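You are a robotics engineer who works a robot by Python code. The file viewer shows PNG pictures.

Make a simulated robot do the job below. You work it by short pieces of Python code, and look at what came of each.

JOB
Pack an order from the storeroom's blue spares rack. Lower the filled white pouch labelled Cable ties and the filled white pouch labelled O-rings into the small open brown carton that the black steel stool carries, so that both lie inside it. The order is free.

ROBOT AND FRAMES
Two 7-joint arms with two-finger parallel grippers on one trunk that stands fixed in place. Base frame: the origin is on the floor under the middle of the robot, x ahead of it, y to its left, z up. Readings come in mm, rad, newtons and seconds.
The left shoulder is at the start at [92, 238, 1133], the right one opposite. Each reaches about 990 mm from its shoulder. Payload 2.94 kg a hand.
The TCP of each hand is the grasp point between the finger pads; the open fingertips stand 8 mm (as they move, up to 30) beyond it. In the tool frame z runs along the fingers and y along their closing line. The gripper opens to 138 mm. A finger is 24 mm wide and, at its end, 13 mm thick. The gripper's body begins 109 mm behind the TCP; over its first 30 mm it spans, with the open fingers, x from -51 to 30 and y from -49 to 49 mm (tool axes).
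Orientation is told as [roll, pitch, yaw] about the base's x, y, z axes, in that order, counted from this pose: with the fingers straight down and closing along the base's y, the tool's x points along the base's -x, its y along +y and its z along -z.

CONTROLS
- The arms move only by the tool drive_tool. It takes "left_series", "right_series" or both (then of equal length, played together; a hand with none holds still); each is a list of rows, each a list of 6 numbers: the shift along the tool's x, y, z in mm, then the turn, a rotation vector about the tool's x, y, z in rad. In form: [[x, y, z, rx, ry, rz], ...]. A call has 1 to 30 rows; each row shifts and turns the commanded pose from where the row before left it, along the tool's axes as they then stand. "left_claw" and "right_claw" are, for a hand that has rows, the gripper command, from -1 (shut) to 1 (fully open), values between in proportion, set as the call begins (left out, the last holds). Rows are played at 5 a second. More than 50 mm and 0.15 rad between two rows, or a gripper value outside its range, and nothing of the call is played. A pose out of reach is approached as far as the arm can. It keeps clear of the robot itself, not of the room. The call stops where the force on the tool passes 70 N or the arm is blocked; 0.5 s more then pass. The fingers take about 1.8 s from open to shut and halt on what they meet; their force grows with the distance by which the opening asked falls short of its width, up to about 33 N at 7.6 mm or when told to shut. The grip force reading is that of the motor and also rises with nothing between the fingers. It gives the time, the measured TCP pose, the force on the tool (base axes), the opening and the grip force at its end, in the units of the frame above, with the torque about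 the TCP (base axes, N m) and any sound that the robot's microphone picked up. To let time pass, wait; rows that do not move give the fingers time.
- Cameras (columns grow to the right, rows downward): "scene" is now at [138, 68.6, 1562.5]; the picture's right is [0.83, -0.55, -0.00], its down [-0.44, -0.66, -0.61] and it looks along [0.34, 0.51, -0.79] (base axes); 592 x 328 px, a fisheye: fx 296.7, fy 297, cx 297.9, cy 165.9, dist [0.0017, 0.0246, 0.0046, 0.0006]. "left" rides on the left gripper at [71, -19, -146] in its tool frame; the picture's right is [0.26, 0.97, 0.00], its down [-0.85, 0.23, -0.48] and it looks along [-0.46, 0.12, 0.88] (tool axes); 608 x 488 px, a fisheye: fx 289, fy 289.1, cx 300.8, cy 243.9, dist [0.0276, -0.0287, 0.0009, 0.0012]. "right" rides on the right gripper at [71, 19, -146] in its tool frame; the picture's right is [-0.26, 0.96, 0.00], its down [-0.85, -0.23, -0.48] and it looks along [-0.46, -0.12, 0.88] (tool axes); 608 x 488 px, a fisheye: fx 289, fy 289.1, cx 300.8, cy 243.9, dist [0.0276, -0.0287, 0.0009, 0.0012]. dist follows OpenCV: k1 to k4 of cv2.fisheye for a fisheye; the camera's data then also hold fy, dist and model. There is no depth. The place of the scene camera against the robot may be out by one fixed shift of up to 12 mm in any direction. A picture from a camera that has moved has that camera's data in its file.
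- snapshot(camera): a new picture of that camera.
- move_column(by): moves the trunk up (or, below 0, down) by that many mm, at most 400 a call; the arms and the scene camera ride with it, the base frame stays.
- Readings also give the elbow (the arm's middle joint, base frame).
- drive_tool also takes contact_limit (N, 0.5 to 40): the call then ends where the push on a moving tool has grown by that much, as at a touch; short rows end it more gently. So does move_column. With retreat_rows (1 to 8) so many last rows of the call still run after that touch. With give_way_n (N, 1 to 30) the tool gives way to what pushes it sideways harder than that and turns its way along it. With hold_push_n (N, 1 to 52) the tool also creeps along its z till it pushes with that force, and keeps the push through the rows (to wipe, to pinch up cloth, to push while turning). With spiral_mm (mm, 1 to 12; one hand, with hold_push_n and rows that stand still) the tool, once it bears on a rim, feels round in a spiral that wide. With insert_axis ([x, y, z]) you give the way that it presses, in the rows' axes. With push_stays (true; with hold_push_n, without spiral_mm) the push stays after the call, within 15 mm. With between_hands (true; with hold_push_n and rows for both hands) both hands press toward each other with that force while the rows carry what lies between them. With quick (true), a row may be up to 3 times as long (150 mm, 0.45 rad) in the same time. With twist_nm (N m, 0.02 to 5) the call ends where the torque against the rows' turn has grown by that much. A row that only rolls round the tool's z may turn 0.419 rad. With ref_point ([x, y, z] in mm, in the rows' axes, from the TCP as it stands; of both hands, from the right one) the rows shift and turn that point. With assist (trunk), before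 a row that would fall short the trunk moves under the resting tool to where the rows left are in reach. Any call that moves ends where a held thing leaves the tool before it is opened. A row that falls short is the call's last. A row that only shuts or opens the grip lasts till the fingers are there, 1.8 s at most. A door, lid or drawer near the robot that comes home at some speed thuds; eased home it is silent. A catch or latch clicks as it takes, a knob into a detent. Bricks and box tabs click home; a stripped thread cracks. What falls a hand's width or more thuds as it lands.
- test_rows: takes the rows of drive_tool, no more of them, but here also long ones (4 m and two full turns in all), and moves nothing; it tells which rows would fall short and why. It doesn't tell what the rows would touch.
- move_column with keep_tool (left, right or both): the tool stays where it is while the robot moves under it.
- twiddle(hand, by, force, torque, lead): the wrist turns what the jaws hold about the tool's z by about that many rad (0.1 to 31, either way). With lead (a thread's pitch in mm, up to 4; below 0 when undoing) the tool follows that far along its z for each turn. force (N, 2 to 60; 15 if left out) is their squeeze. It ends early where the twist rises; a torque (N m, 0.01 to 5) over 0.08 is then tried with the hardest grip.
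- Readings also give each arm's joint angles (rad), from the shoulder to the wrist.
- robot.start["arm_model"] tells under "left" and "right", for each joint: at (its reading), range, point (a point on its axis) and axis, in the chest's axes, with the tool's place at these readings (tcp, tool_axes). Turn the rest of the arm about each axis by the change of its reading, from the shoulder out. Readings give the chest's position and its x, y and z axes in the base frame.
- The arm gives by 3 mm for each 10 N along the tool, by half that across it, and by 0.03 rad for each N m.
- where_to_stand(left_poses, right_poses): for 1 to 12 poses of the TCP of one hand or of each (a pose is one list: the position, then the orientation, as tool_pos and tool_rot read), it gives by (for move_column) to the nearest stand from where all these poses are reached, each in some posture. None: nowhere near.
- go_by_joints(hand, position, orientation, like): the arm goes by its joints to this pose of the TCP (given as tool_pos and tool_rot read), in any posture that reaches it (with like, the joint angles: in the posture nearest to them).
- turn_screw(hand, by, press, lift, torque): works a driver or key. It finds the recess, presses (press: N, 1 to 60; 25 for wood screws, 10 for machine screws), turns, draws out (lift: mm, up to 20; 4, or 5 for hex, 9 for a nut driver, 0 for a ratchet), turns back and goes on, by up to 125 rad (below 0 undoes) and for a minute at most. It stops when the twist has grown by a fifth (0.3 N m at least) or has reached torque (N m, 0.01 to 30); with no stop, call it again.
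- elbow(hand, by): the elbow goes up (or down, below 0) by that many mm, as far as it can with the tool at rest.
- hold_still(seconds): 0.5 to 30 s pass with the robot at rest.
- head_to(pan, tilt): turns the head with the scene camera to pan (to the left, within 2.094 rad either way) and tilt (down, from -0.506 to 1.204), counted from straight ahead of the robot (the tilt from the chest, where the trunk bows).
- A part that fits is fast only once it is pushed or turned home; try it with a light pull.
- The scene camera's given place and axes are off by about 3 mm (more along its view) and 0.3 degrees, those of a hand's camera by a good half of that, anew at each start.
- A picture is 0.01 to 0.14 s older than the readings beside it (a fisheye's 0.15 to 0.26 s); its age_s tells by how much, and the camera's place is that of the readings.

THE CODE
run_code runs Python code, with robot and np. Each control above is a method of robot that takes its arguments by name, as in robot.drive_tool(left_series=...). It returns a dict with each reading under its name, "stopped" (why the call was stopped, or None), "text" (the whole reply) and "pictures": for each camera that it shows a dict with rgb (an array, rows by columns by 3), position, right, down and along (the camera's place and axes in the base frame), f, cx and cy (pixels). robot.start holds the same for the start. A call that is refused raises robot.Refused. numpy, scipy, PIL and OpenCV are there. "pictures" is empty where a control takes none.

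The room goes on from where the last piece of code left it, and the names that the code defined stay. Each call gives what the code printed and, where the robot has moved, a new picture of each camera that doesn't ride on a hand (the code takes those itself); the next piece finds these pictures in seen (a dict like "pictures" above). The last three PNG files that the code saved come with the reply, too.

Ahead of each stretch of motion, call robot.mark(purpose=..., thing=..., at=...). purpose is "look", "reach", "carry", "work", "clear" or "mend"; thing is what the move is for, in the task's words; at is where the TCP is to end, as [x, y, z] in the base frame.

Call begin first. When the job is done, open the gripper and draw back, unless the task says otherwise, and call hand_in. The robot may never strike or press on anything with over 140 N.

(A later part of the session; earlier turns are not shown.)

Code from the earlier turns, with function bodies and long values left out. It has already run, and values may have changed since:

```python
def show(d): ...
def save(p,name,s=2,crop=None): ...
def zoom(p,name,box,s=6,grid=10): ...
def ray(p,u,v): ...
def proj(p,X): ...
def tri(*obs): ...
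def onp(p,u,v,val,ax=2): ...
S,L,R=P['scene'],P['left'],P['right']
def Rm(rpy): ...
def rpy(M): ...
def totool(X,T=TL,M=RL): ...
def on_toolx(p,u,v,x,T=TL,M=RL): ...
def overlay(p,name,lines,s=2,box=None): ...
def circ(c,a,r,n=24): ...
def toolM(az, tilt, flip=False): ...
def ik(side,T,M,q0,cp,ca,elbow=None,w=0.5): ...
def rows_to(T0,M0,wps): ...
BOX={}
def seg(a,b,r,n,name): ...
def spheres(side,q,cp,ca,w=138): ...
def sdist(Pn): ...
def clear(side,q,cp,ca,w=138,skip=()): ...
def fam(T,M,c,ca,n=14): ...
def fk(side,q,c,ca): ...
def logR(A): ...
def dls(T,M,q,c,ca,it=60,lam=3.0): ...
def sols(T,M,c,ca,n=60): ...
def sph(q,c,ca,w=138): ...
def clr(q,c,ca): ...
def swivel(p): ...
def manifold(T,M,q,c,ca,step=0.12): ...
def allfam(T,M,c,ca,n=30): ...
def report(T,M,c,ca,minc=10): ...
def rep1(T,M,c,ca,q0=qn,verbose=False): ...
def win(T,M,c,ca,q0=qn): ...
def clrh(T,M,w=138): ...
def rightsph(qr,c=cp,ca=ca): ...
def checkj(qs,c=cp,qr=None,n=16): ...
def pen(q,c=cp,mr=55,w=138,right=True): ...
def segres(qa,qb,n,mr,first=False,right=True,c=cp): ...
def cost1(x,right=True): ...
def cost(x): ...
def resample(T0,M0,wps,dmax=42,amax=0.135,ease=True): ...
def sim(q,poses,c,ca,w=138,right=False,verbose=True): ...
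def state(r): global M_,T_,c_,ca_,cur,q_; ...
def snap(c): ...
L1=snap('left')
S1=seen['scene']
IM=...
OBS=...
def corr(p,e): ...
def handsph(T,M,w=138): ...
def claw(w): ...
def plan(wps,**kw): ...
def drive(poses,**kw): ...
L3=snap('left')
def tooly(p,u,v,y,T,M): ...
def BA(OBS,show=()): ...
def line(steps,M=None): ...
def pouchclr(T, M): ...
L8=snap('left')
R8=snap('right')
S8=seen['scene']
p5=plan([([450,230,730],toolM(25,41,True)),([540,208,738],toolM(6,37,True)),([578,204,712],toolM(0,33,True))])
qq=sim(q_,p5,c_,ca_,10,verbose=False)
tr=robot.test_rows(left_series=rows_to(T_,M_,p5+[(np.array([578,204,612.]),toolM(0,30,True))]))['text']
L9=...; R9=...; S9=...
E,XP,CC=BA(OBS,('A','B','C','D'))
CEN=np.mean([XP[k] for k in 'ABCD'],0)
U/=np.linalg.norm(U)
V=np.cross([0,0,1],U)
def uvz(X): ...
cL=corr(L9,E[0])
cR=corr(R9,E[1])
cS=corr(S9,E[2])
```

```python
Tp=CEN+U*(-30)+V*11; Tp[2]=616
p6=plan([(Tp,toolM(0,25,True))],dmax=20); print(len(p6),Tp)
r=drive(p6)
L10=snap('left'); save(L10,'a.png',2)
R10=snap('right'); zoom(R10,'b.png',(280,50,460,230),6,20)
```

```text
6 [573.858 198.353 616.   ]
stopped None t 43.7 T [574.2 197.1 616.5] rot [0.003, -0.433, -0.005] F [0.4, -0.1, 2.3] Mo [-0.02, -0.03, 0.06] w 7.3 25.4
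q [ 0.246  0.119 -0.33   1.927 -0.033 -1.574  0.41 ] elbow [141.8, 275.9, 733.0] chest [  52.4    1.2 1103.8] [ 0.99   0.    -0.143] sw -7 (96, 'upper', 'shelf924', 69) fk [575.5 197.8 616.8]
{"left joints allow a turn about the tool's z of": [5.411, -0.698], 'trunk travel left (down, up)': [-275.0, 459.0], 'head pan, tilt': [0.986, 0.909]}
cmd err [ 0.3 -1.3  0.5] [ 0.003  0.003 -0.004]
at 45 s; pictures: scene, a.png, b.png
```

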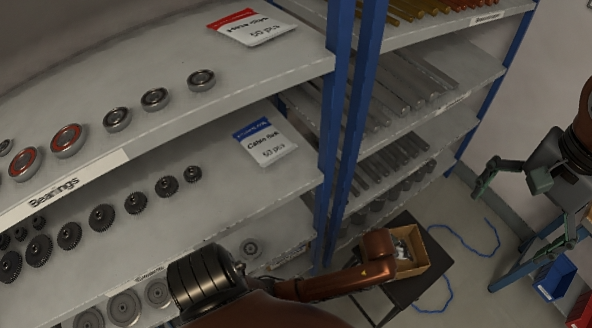

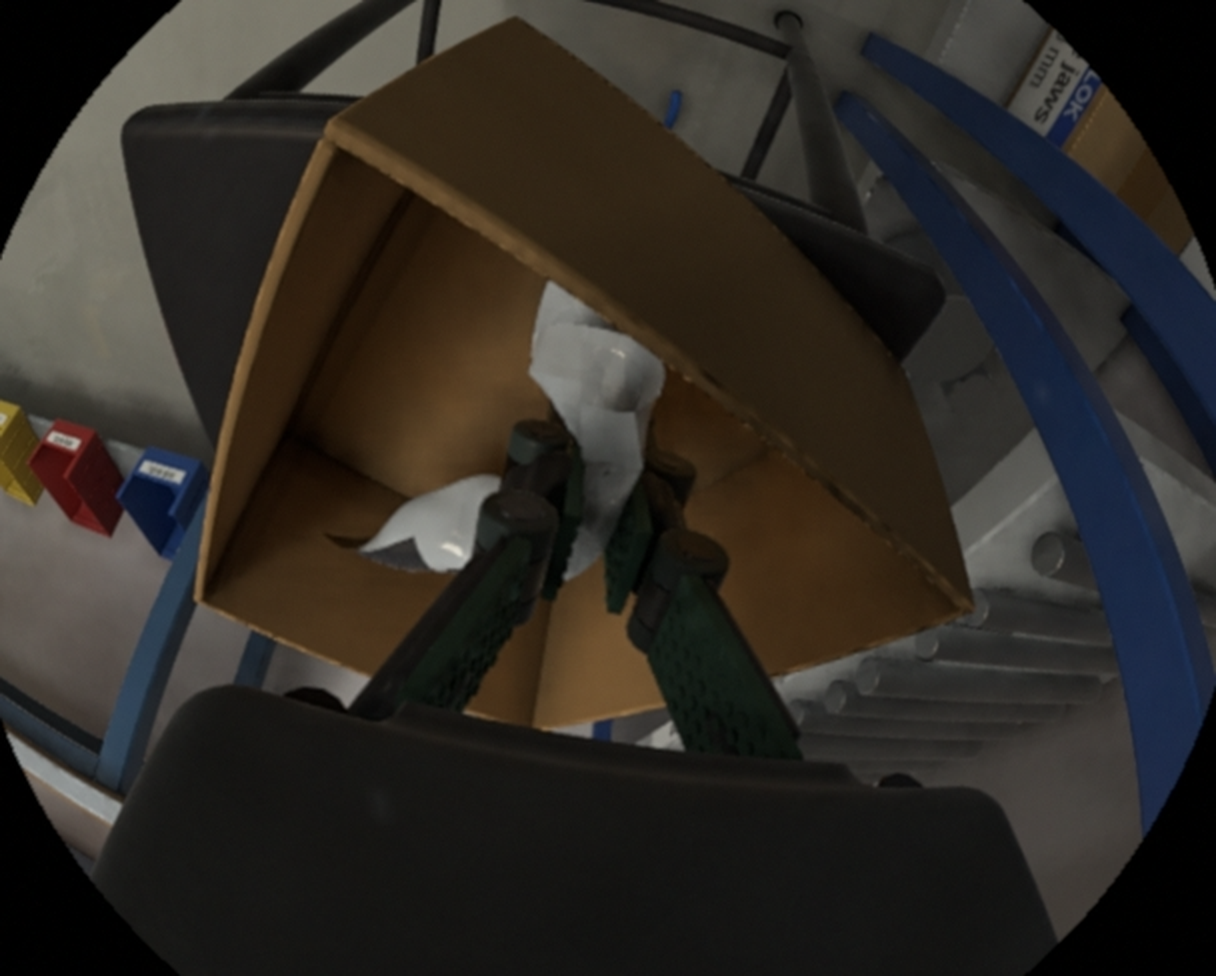

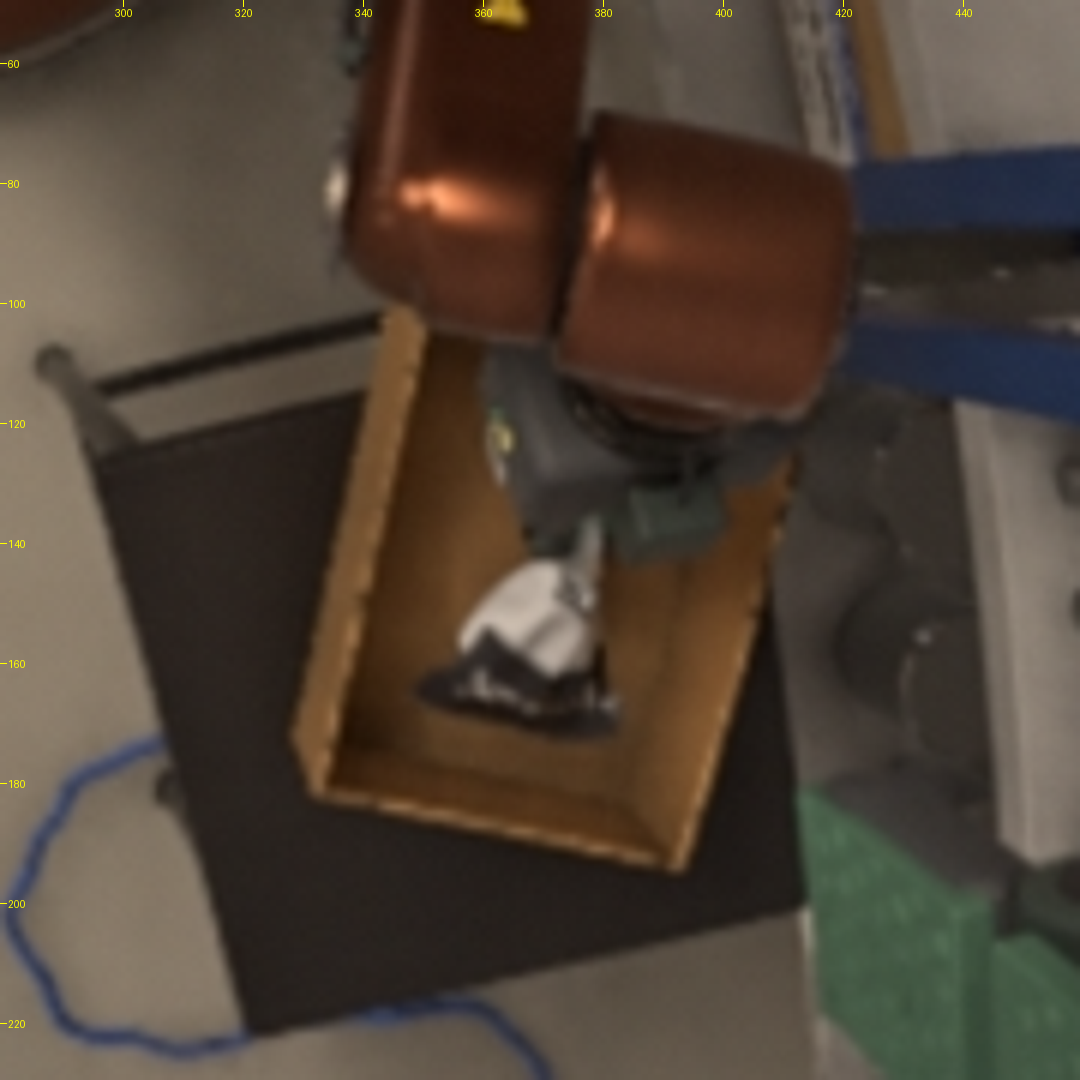

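```python
robot.mark(purpose='clear',thing='white pouch labelled O-rings',at=[560,197,735])
ps=line([[0,0,0]]*4+[[-1,0,8],[-2,0,16],[-3,0,24],[-4,0,28],[-3,0,26],[-1,0,16]])
print(robot.test_rows(left_series=rows_to(T_,M_,ps))['text'])
r=drive(ps,left_claw=claw(68))
L11=snap('left'); save(L11,'a.png',2)
R11=snap('right'); zoom(R11,'b.png',(280,50,460,230),6,20)
```

```text
every row is in reach
stopped None t 48.1 T [560.2 197.3 733.4] rot [-0.002, -0.434, 0.002] F [-0.8, 1.1, 0.1] Mo [-0.01, 0.04, 0.04] w 68.5 0.2
q [ 0.367  0.094 -0.284  2.164 -0.016 -1.934  0.394] elbow [186.5, 262.7, 742.2] chest [  52.5    1.2 1103.7] [ 0.99   0.    -0.143] sw -5 (102, 'upper', 'shelf924', 79) fk [560.8 198.  734. ]
{"left joints allow a turn about the tool's z of": [5.236, -0.698], 'trunk travel left (down, up)': [-275.0, 459.0], 'head pan, tilt': [0.986, 0.909]}
cmd err [ 0.   0.2 -1.1] [-0.005 -0.001  0.005]
at 48 s; pictures: scene, a.png, b.png
```

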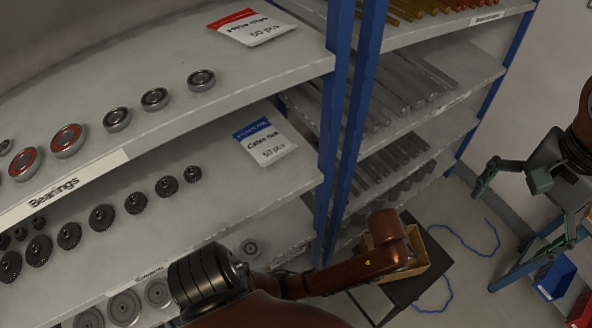

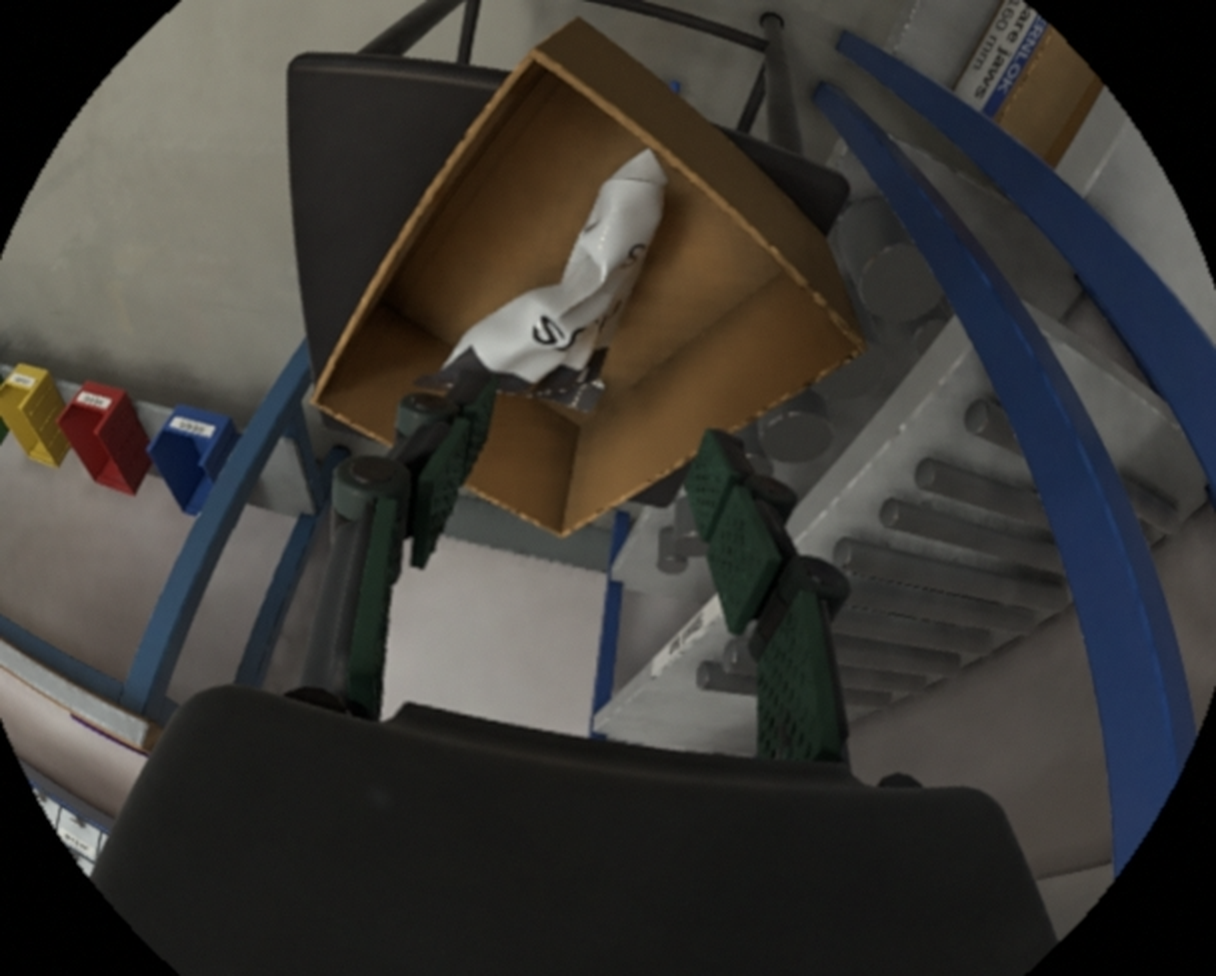

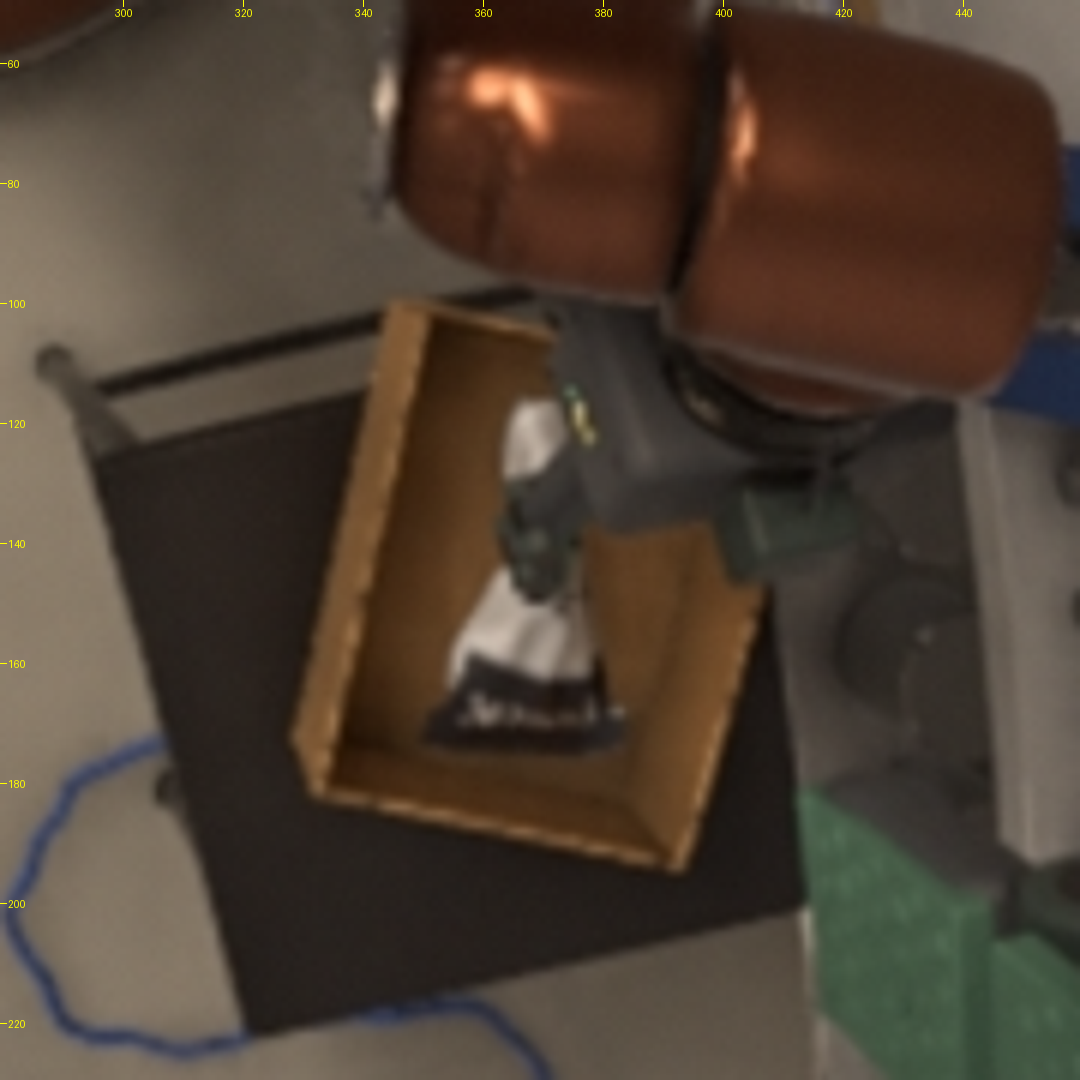

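```python
cL=corr(L11,E[0]); cR=corr(R11,E[1])
for n,o in (('near',((cL,325,75),(cR,368,116))),('far right',((cL,207,192),(cR,350,173))),('far left',((cL,298,207),(cR,384,173))),('band',((cL,234,173),(cR,358,159)))):
    X,e=tri(*o); print(n,X,e,uvz(X))
robot.mark(purpose='reach',thing='white pouch labelled Cable ties',at=[377,588,940])
r=robot.move_column(by=357); state(r); print(r['right_tool_pos'])
```

```text
near [523.3 193.1 578.5] [0.1, 0.1] [-73. -15. 578.]
far right [644.3 108.9 640.3] [1.1, 1.1] [ 72. -40. 640.]
far left [678.  204.6 597.9] [3.1, 3.1] [ 61.  61. 598.]
band [614.6 135.1 637.4] [0.2, 0.2] [ 34. -29. 637.]
stopped None t 53.2 T [ 558.8  196.2 1091.2] rot [0.005, -0.439, 0.0] F [0.2, -0.3, 0.1] Mo [-0.01, 0.04, 0.03] w 68.5 0.1
q [ 0.325  0.019 -0.234  1.995 -0.044 -1.871  0.312] elbow [169.4, 240.2, 1111.6] chest [   1.4    0.5 1457.9] [ 1.     0.    -0.003] sw -1 (116, 'upper', 'shelf1275', 50) fk [ 559.7  197.4 1090. ]
{'trunk travel left (down, up)': [-632.0, 102.0], 'head pan, tilt': [0.986, 0.909]}
[509.6, 19.3, 1540.4]
at 53 s; pictures: scene
```

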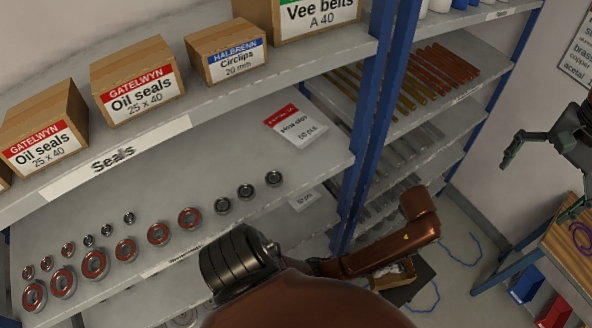

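```python
for k in [k for k in BOX if 'shelf' in k]: del BOX[k]
for zs in (204,561,919,1275,1632):
    BOX['shelf%d'%zs]=([-700,413,zs-32],[480,810,zs])
    BOX['rshelf%d'%zs]=([500,408,zs-32],[1500,810,zs])
BOX['post']=([444,412,0],[482,449,2200]); BOX['gears']=([-700,560,919],[185,640,965])
BN=list(BOX); BLO=np.array([BOX[k][0] for k in BN],float); BHI=np.array([BOX[k][1] for k in BN],float)
wp=[([455,228,1075],toolM(25,36,True)),([360,285,1045],toolM(50,42,True)),([316,360,1022],toolM(70,43,True)),([316,445,1003],toolM(83,42,True)),([338,520,985],toolM(88,42,True)),([367,564,972],toolM(89,42,True)),([377,585,961],toolM(89,42,True))]
p7=plan(wp); print(len(p7))
qq=sim(q_,p7,c_,ca_,132)
M=toolM(89,42,True); Tg=np.array([377,585,940.]); q,e=dls(Tg,M,qq[-1],c_,ca_)
for q in manifold(Tg,M,q,c_,ca_,0.15):
    s=swivel(fk('left',q,c_,ca_)[2])
    if -30<s<25: print(round(s),clr(q,c_,ca_),clrh(Tg,M))
print(robot.test_rows(left_series=rows_to(T_,M_,p7))['text'])
```

```text
17
[ 543.  200. 1089.] [ 0.27  0.   -0.26  2.04 -0.12 -1.86  0.36] e0 sw 0 (119, 'upper', 'shelf1275', 36) (113, 24, 'post2', 251)
[ 515.  208. 1086.] [ 0.17 -0.02 -0.32  2.12 -0.25 -1.82  0.45] e0 sw 0 (121, 'upper', 'shelf1275', 13) (106, 24, 'post2', 221)
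[ 487.  217. 1081.] [ 0.07 -0.03 -0.38  2.17 -0.38 -1.77  0.54] e0 sw 2 (124, 'upper', 'shelf1275', -6) (104, 24, 'post2', 193)
[ 458.  227. 1076.] [-0.03 -0.05 -0.44  2.21 -0.51 -1.72  0.63] e0 sw 4 (127, 'upper', 'shelf1275', -19) (106, 24, 'post', 168)
[ 429.  239. 1068.] [-0.12 -0.06 -0.48  2.22 -0.64 -1.68  0.74] e0 sw 7 (130, 'upper', 'shelf1275', -24) (109, 24, 'post', 147)
[ 400.  255. 1060.] [-0.21 -0.07 -0.51  2.22 -0.75 -1.64  0.85] e0 sw 9 (132, 'upper', 'shelf1275', -26) (121, 24, 'post', 131)
[ 374.  273. 1050.] [-0.28 -0.08 -0.51  2.22 -0.84 -1.62  0.96] e0 sw 12 (135, 'upper', 'shelf1275', -36) (138, 24, 'post', 122)
[ 351.  295. 1041.] [-0.33 -0.09 -0.49  2.2  -0.9  -1.61  1.05] e0 sw 14 (137, 'upper', 'shelf1275', -40) (131, 24, 'shelf919', 121)
[ 332.  320. 1033.] [-0.36 -0.1  -0.44  2.19 -0.94 -1.61  1.13] e0 sw 14 (139, 'upper', 'shelf1275', -39) (115, 24, 'shelf919', 129)
[ 318.  350. 1024.] [-0.35 -0.11 -0.36  2.16 -0.94 -1.63  1.19] e0 sw 14 (140, 'upper', 'shelf1275', -32) (93, 21, 'post', 147)
[ 313.  388. 1016.] [-0.31 -0.12 -0.24  2.13 -0.9  -1.65  1.23] e0 sw 11 (136, 'wrist', 'shelf1275', -29) (61, 21, 'post', 179)
[ 314.  427. 1007.] [-0.25 -0.1  -0.12  2.09 -0.85 -1.67  1.25] e0 sw 7 (107, 'wrist', 'shelf1275', -27) (44, 21, 'post', 218)
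[319. 466. 998.] [-0.2  -0.07 -0.01  2.03 -0.79 -1.66  1.27] e0 sw 3 (85, 'wrist', 'shelf1275', -15) (39, 21, 'post', 256)
[330. 504. 989.] [-0.14 -0.02  0.08  1.96 -0.73 -1.65  1.28] e0 sw 0 (61, 'wrist', 'shelf1275', 3) (29, 19, 'post', 295)
[350. 538. 981.] [-0.07  0.03  0.14  1.87 -0.68 -1.62  1.29] e0 sw -2 (43, 'wrist', 'shelf1275', 26) (30, 19, 'post', 336)
[370. 570. 969.] [-0.02  0.08  0.19  1.76 -0.63 -1.58  1.3 ] e0 sw -5 (36, 'wrist', 'post', 50) (23, 11, 'post', 375)
[377. 585. 961.] [ 0.    0.11  0.21  1.71 -0.61 -1.55  1.31] e0 sw -6 (24, 'wrist', 'post', 60) (17, 11, 'post', 390)
-30 (19, 'upper', 'shelf1275', 114) (8, 21, 'shelf919', 390)
-24 (28, 'wrist', 'post', 102) (8, 21, 'shelf919', 390)
-18 (28, 'wrist', 'post', 90) (8, 21, 'shelf919', 390)
-12 (27, 'wrist', 'post', 78) (8, 21, 'shelf919', 390)
-6 (25, 'wrist', 'post', 58) (8, 21, 'shelf919', 390)
-1 (23, 'wrist', 'post', 37) (8, 21, 'shelf919', 390)
5 (21, 'wrist', 'post', 19) (8, 21, 'shelf919', 390)
11 (19, 'wrist', 'post', 4) (8, 21, 'shelf919', 390)
16 (17, 'fore', 'post', -7) (8, 21, 'shelf919', 390)
21 (14, 'fore', 'post', -14) (8, 21, 'shelf919', 390)
every row is in reach
at 53 s; pictures: scene
```

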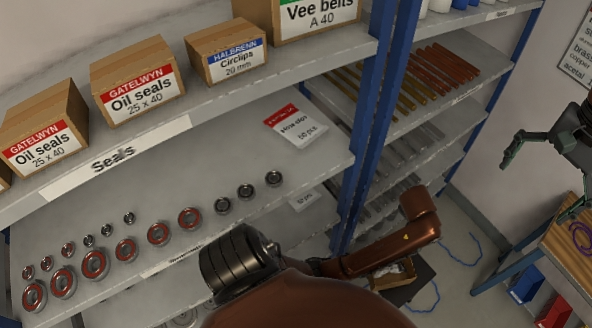

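```python
r=drive(p7,left_claw=claw(131))
L12=snap('left'); save(L12,'a.png',2)
```

```text
stopped None t 57.2 T [376.9 584.  961.1] rot [0.01, -0.732, 1.543] F [0.2, 0.1, -0.4] Mo [0.01, 0.0, -0.01] w 131.3 0.2
q [-0.005  0.127  0.188  1.7   -0.592 -1.553  1.326] elbow [48.9, 303.7, 1092.3] chest [   1.6   -0.3 1459.9] [ 1.     0.    -0.003] sw -7 (23, 'wrist', 'post', 66) fk [378.8 584.8 960. ]
{"left joints allow a turn about the tool's z of": [5.76, -1.396], 'trunk travel left (down, up)': [-632.0, 102.0], 'head pan, tilt': [0.986, 0.909]}
cmd err [-0.1 -1.   0.1] [-0.001  0.007 -0.004]
at 57 s; pictures: scene, a.png
```

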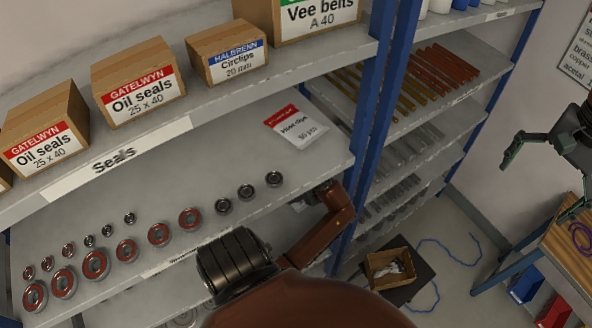

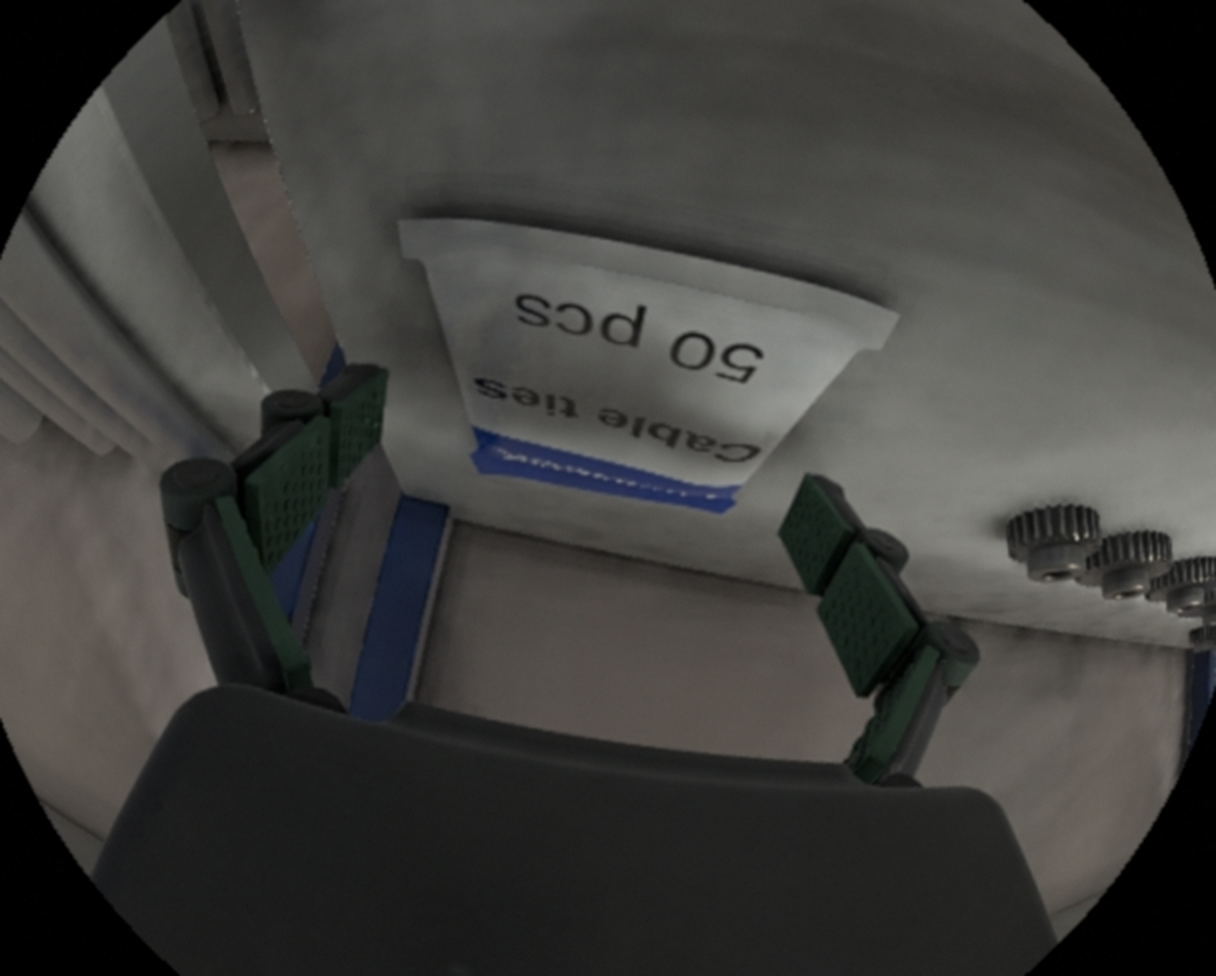

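```python
cL=corr(L12,E[0]); cL0=corr(L,E[0]); cS=corr(S1,E[2]); cL1=corr(L1,E[0])
print('nl',tri((cL,449.5,157.5),(cL0,422,210)),'fl',tri((cL,361,256.5),(cL0,498,227)),'fr',tri((cL,239,236),(cL0,474,282)),'nr',tri((cL,199,110.5),(cS,297.5,146)))
print('backpost',onp(cL,224.5,252,450.6,0),onp(cL,224.5,252,808,1), 'prev',onp(corr(L3,E[0]),217.5,248,808,1))
for z in (924,927,930):
    a,b,c,d=[onp(cL,*uv,z) for uv in [(429,175),(371,243),(212.5,132),(236,213)]]
    xl=np.interp(586,[a[1],b[1]],[a[0],b[0]]); xr=np.interp(586,[c[1],d[1]],[c[0],d[0]])
    print(z,a,b,c,d,'at finger',round(xl,1),round(xr,1),round((xl+xr)/2,1))
zoom(seen['scene'],'a.png',(350,230,450,315),10)
```

```text
nl (array([320.5, 521.1, 929.7]), [0.3, 0.3]) fl (array([304.1, 685.3, 927.8]), [0.0, 0.0]) fr (array([423.4, 702.6, 927.2]), [1.5, 1.5]) nr (array([444. , 538.6, 925.6]), [0.3, 0.3])
backpost [450.6 811.2 917.2] [450.1 808.  918.1] prev [450.2 808.  559.4]
924 [317.2 545.1 924. ] [306.1 656.5 924. ] [438.3 556.  924. ] [427.2 657.7 924. ] at finger 313.1 435.0 374.1
927 [319.5 541.6 927. ] [308.8 649.6 927. ] [436.9 552.2 927. ] [426.2 650.8 927. ] at finger 315.1 433.2 374.2
930 [321.9 538.2 930. ] [311.5 642.7 930. ] [435.6 548.4 930. ] [425.2 643.9 930. ] at finger 317.1 431.5 374.3
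at 57 s; pictures: a.png
```

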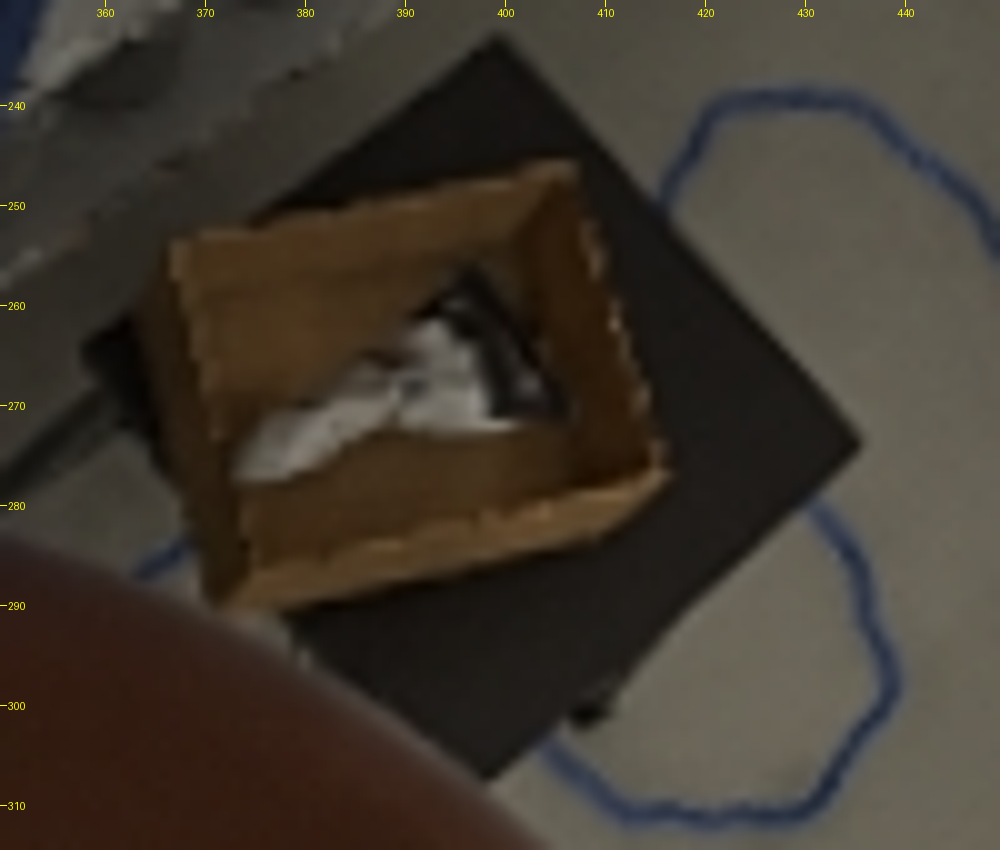

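```python
M=toolM(89,42,True); Tg=np.array([373,595,936.]); q,e=dls(Tg,M,q_,c_,ca_); print(clr(q,c_,ca_),swivel(fk('left',q,c_,ca_)[2]))
ps=line([[-1.3,3,-3],[-1.3,3,-3],[-1.2,3,-3],[0,2,-4],[0,0,-4.5],[0,0,-3.5]]+[[0,0,-1.3]]*9,M)
r=drive(ps,contact_limit=3)
L13=snap('left'); save(L13,'a.png',2)
```

```text
(27, 'wrist', 'post', 68) -9.042831610228873
stopped stopped in row 11 (left hand): the force on the tool changed by as much as was asked; the commanded pose now lies on the row's line, as far along as the tool got t 60.0 T [374.5 597.3 937.1] rot [0.001, -0.73, 1.557] F [0.8, 0.2, 1.1] Mo [0.0, 0.02, -0.04] w 131.3 0.8
q [-0.014  0.133  0.206  1.639 -0.578 -1.487  1.358] elbow [47.8, 302.7, 1090.4] chest [   1.7   -0.2 1459.9] [ 1.     0.    -0.003] sw -8 (24, 'wrist', 'post', 69) fk [375.1 596.8 936.4]
{"left joints allow a turn about the tool's z of": [5.76, -1.396], 'trunk travel left (down, up)': [-632.0, 103.0], 'head pan, tilt': [0.986, 0.909], 'stopped in row 11 (left hand)': "the force on the tool changed by as much as was asked; the commanded pose now lies on the row's line, as far along as the tool got"}
cmd err [1.4 2.3 8.7] [-0.003  0.001  0.004]
at 60 s; pictures: scene, a.png
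```

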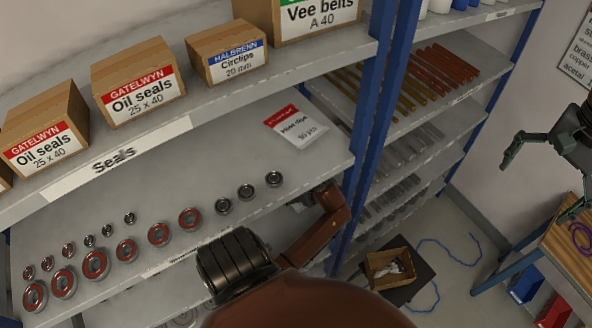

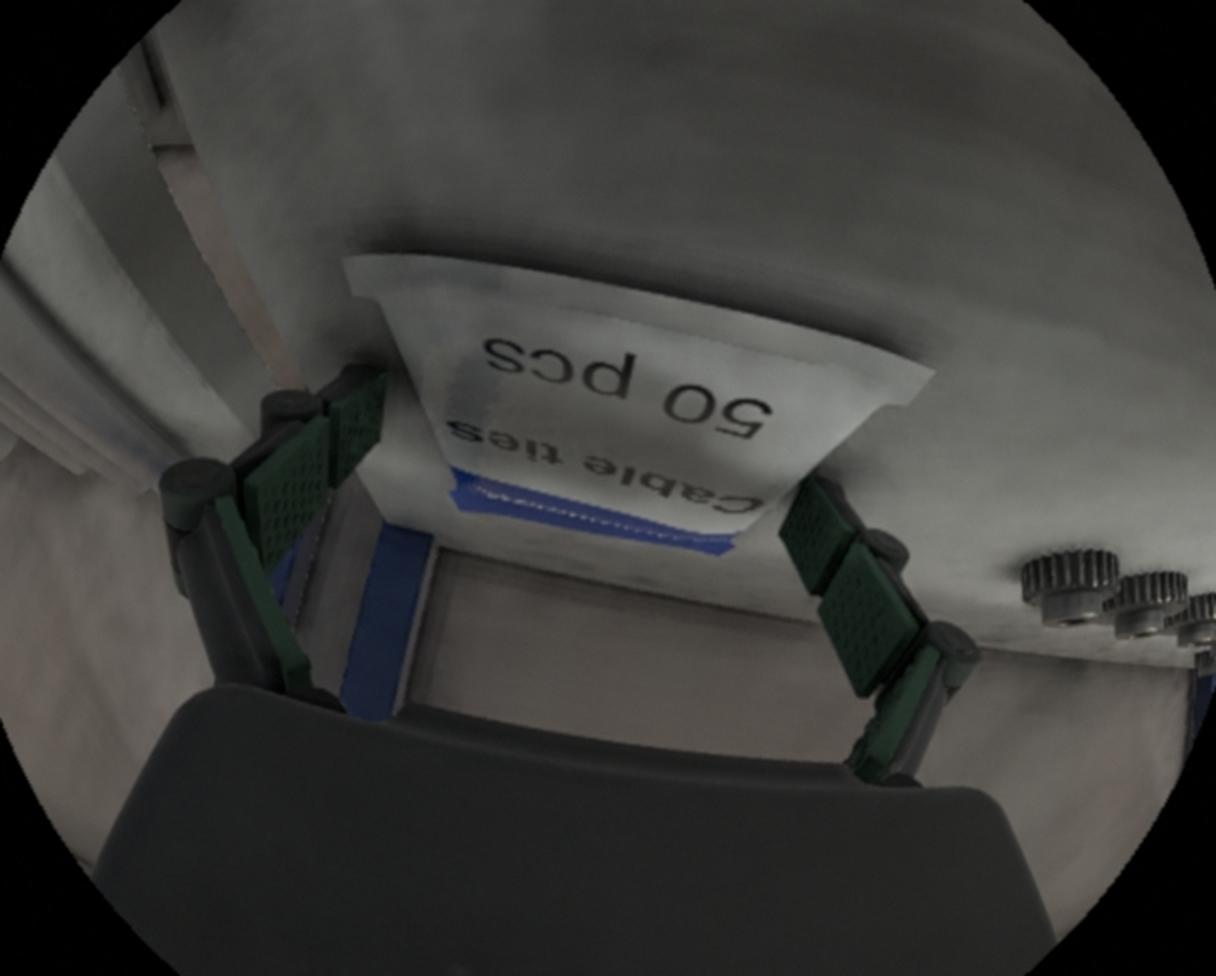

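```python
ps=line([[0,-2,4.5],[0,-2,3.5],[0,-1.5,2.2],[0,-0.7,1.3],[0,0,0.5]]+[[0,0,0]]*6)
r=drive(ps,left_claw=-1)
L14=snap('left'); save(L14,'a.png',2)
```

```text
stopped None t 63.8 T [375.5 590.1 951.7] rot [-0.013, -0.736, 1.558] F [0.0, 0.4, 5.2] Mo [0.1, -0.09, -0.09] w 14.5 26.2
q [-0.017  0.12   0.204  1.684 -0.593 -1.51   1.339] elbow [44.9, 298.9, 1085.2] chest [   1.3   -0.7 1459.9] [ 1.     0.    -0.002] sw -7 (27, 'wrist', 'post', 63) fk [374.9 590.2 950.5]
{"left joints allow a turn about the tool's z of": [5.76, -1.222], 'trunk travel left (down, up)': [-632.0, 103.0], 'head pan, tilt': [0.986, 0.909]}
cmd err [ 1.  -1.   2.6] [ 0.006 -0.01  -0.008]
at 64 s; pictures: scene, a.png
```

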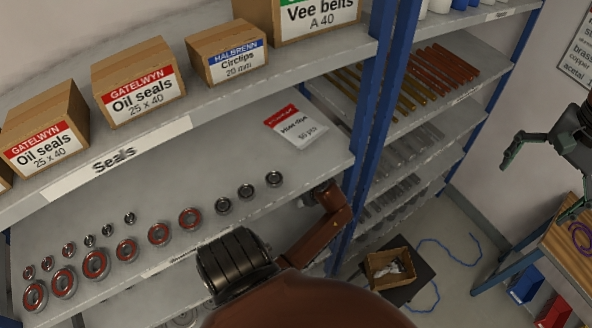

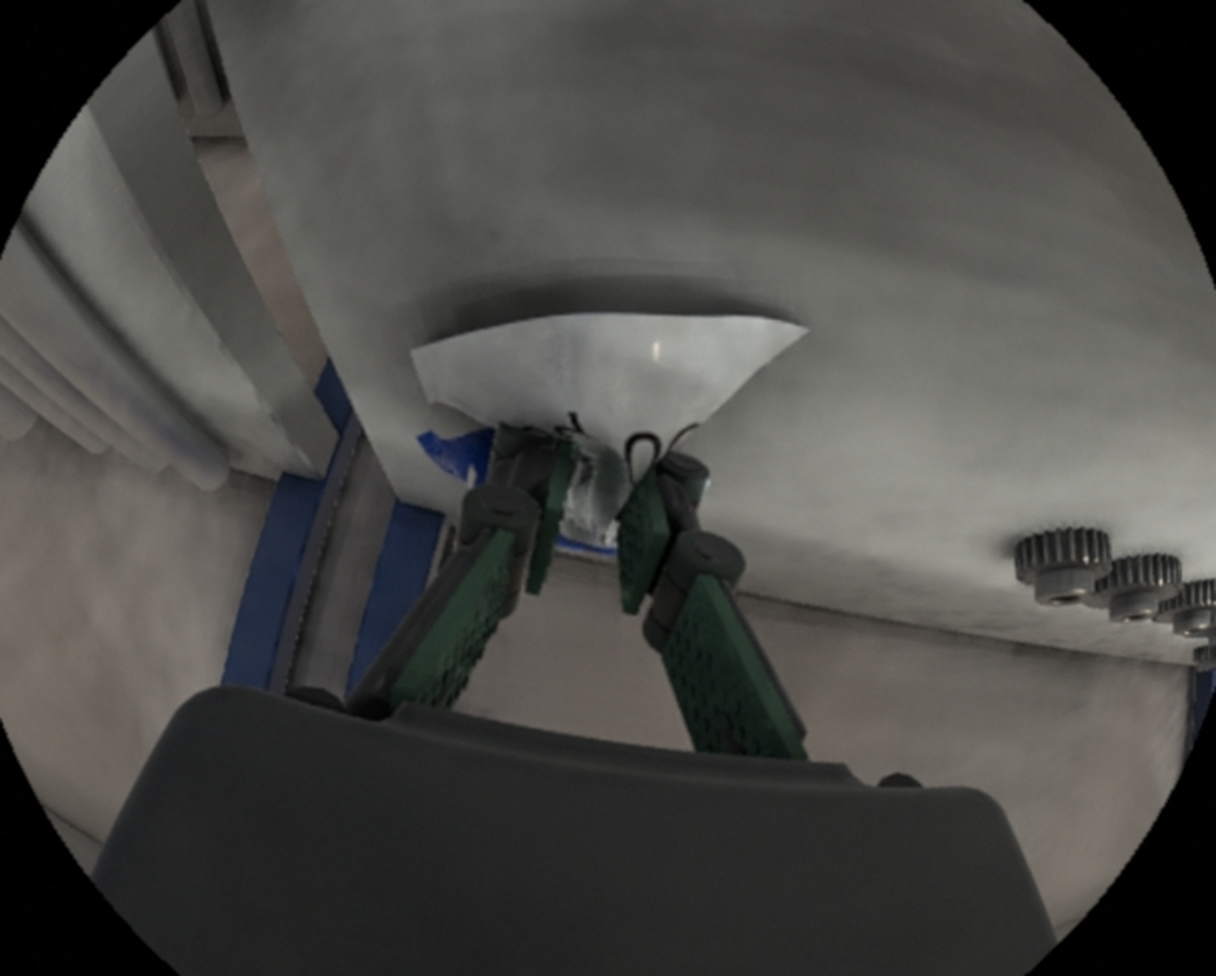

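```python
robot.mark(purpose='carry',thing='white pouch labelled Cable ties',at=[590,195,630])
wp=[([369,580,978],toolM(89,42,True)),([338,512,1006],toolM(87,42,True)),([312,425,1020],toolM(77,43,True)),([314,335,1022],toolM(58,43,True)),([370,270,1012],toolM(38,41,True)),([470,220,985],toolM(10,37,True)),([585,195,950],toolM(-20,30,True))]
p8=plan(wp); print(len(p8))
qq=sim(q_,p8,c_,ca_,14,verbose=False); print([clr(q,c_,ca_)[0] for q in qq]); print([clrh(*p,14)[0] for p in p8]); print([pouchclr(*p) for p in p8]); print([int(swivel(fk('left',q,c_,ca_)[2])) for q in qq])
tr=robot.test_rows(left_series=rows_to(T_,M_,p8))['text']; print(tr)
if tr.startswith('every'):
    r=drive(p8)
    L15=snap('left'); save(L15,'a.png',2)
    R15=snap('right'); save(R15,'b.png',2)
    S15=snap('scene'); zoom(S15,'c.png',(320,190,470,328),7,20)
```

```text
19
[31, 21, 40, 67, 91, 121, 135, 133, 129, 124, 118, 111, 102, 91, 78, 66, 54, 44, 41]
[23, 37, 54, 65, 74, 91, 100, 113, 128, 142, 143, 146, 152, 149, 143, 139, 135, 122, 119]
[248, 220, 184, 145, 103, 58, 29, 21, 40, 40, 63, 91, 125, 162, 198, 233, 267, 299, 313]
[-7, -5, -2, 1, 4, 8, 11, 12, 12, 10, 7, 3, -1, -5, -10, -15, -20, -24, -26]
every row is in reach
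stopped None t 68.6 T [586.3 195.8 946.6] rot [-0.004, -0.518, -0.341] F [-0.1, 0.4, -0.5] Mo [-0.02, 0.04, 0.01] w 8.3 32.6
q [ 0.223  0.354 -0.459  1.761  0.309 -1.271  0.234] elbow [136.1, 361.3, 1121.5] chest [   1.7   -0.2 1459.9] [ 1.     0.    -0.003] sw -26 (38, 'upper', 'shelf1275', 106) fk [586.3 196.5 946.5]
{"left joints allow a turn about the tool's z of": [5.585, -1.571], 'trunk travel left (down, up)': [-632.0, 103.0], 'head pan, tilt': [0.986, 0.909]}
cmd err [ 1.3  0.8 -3.4] [-0.001  0.006  0.006]
at 71 s; pictures: scene, a.png, b.png, c.png
```

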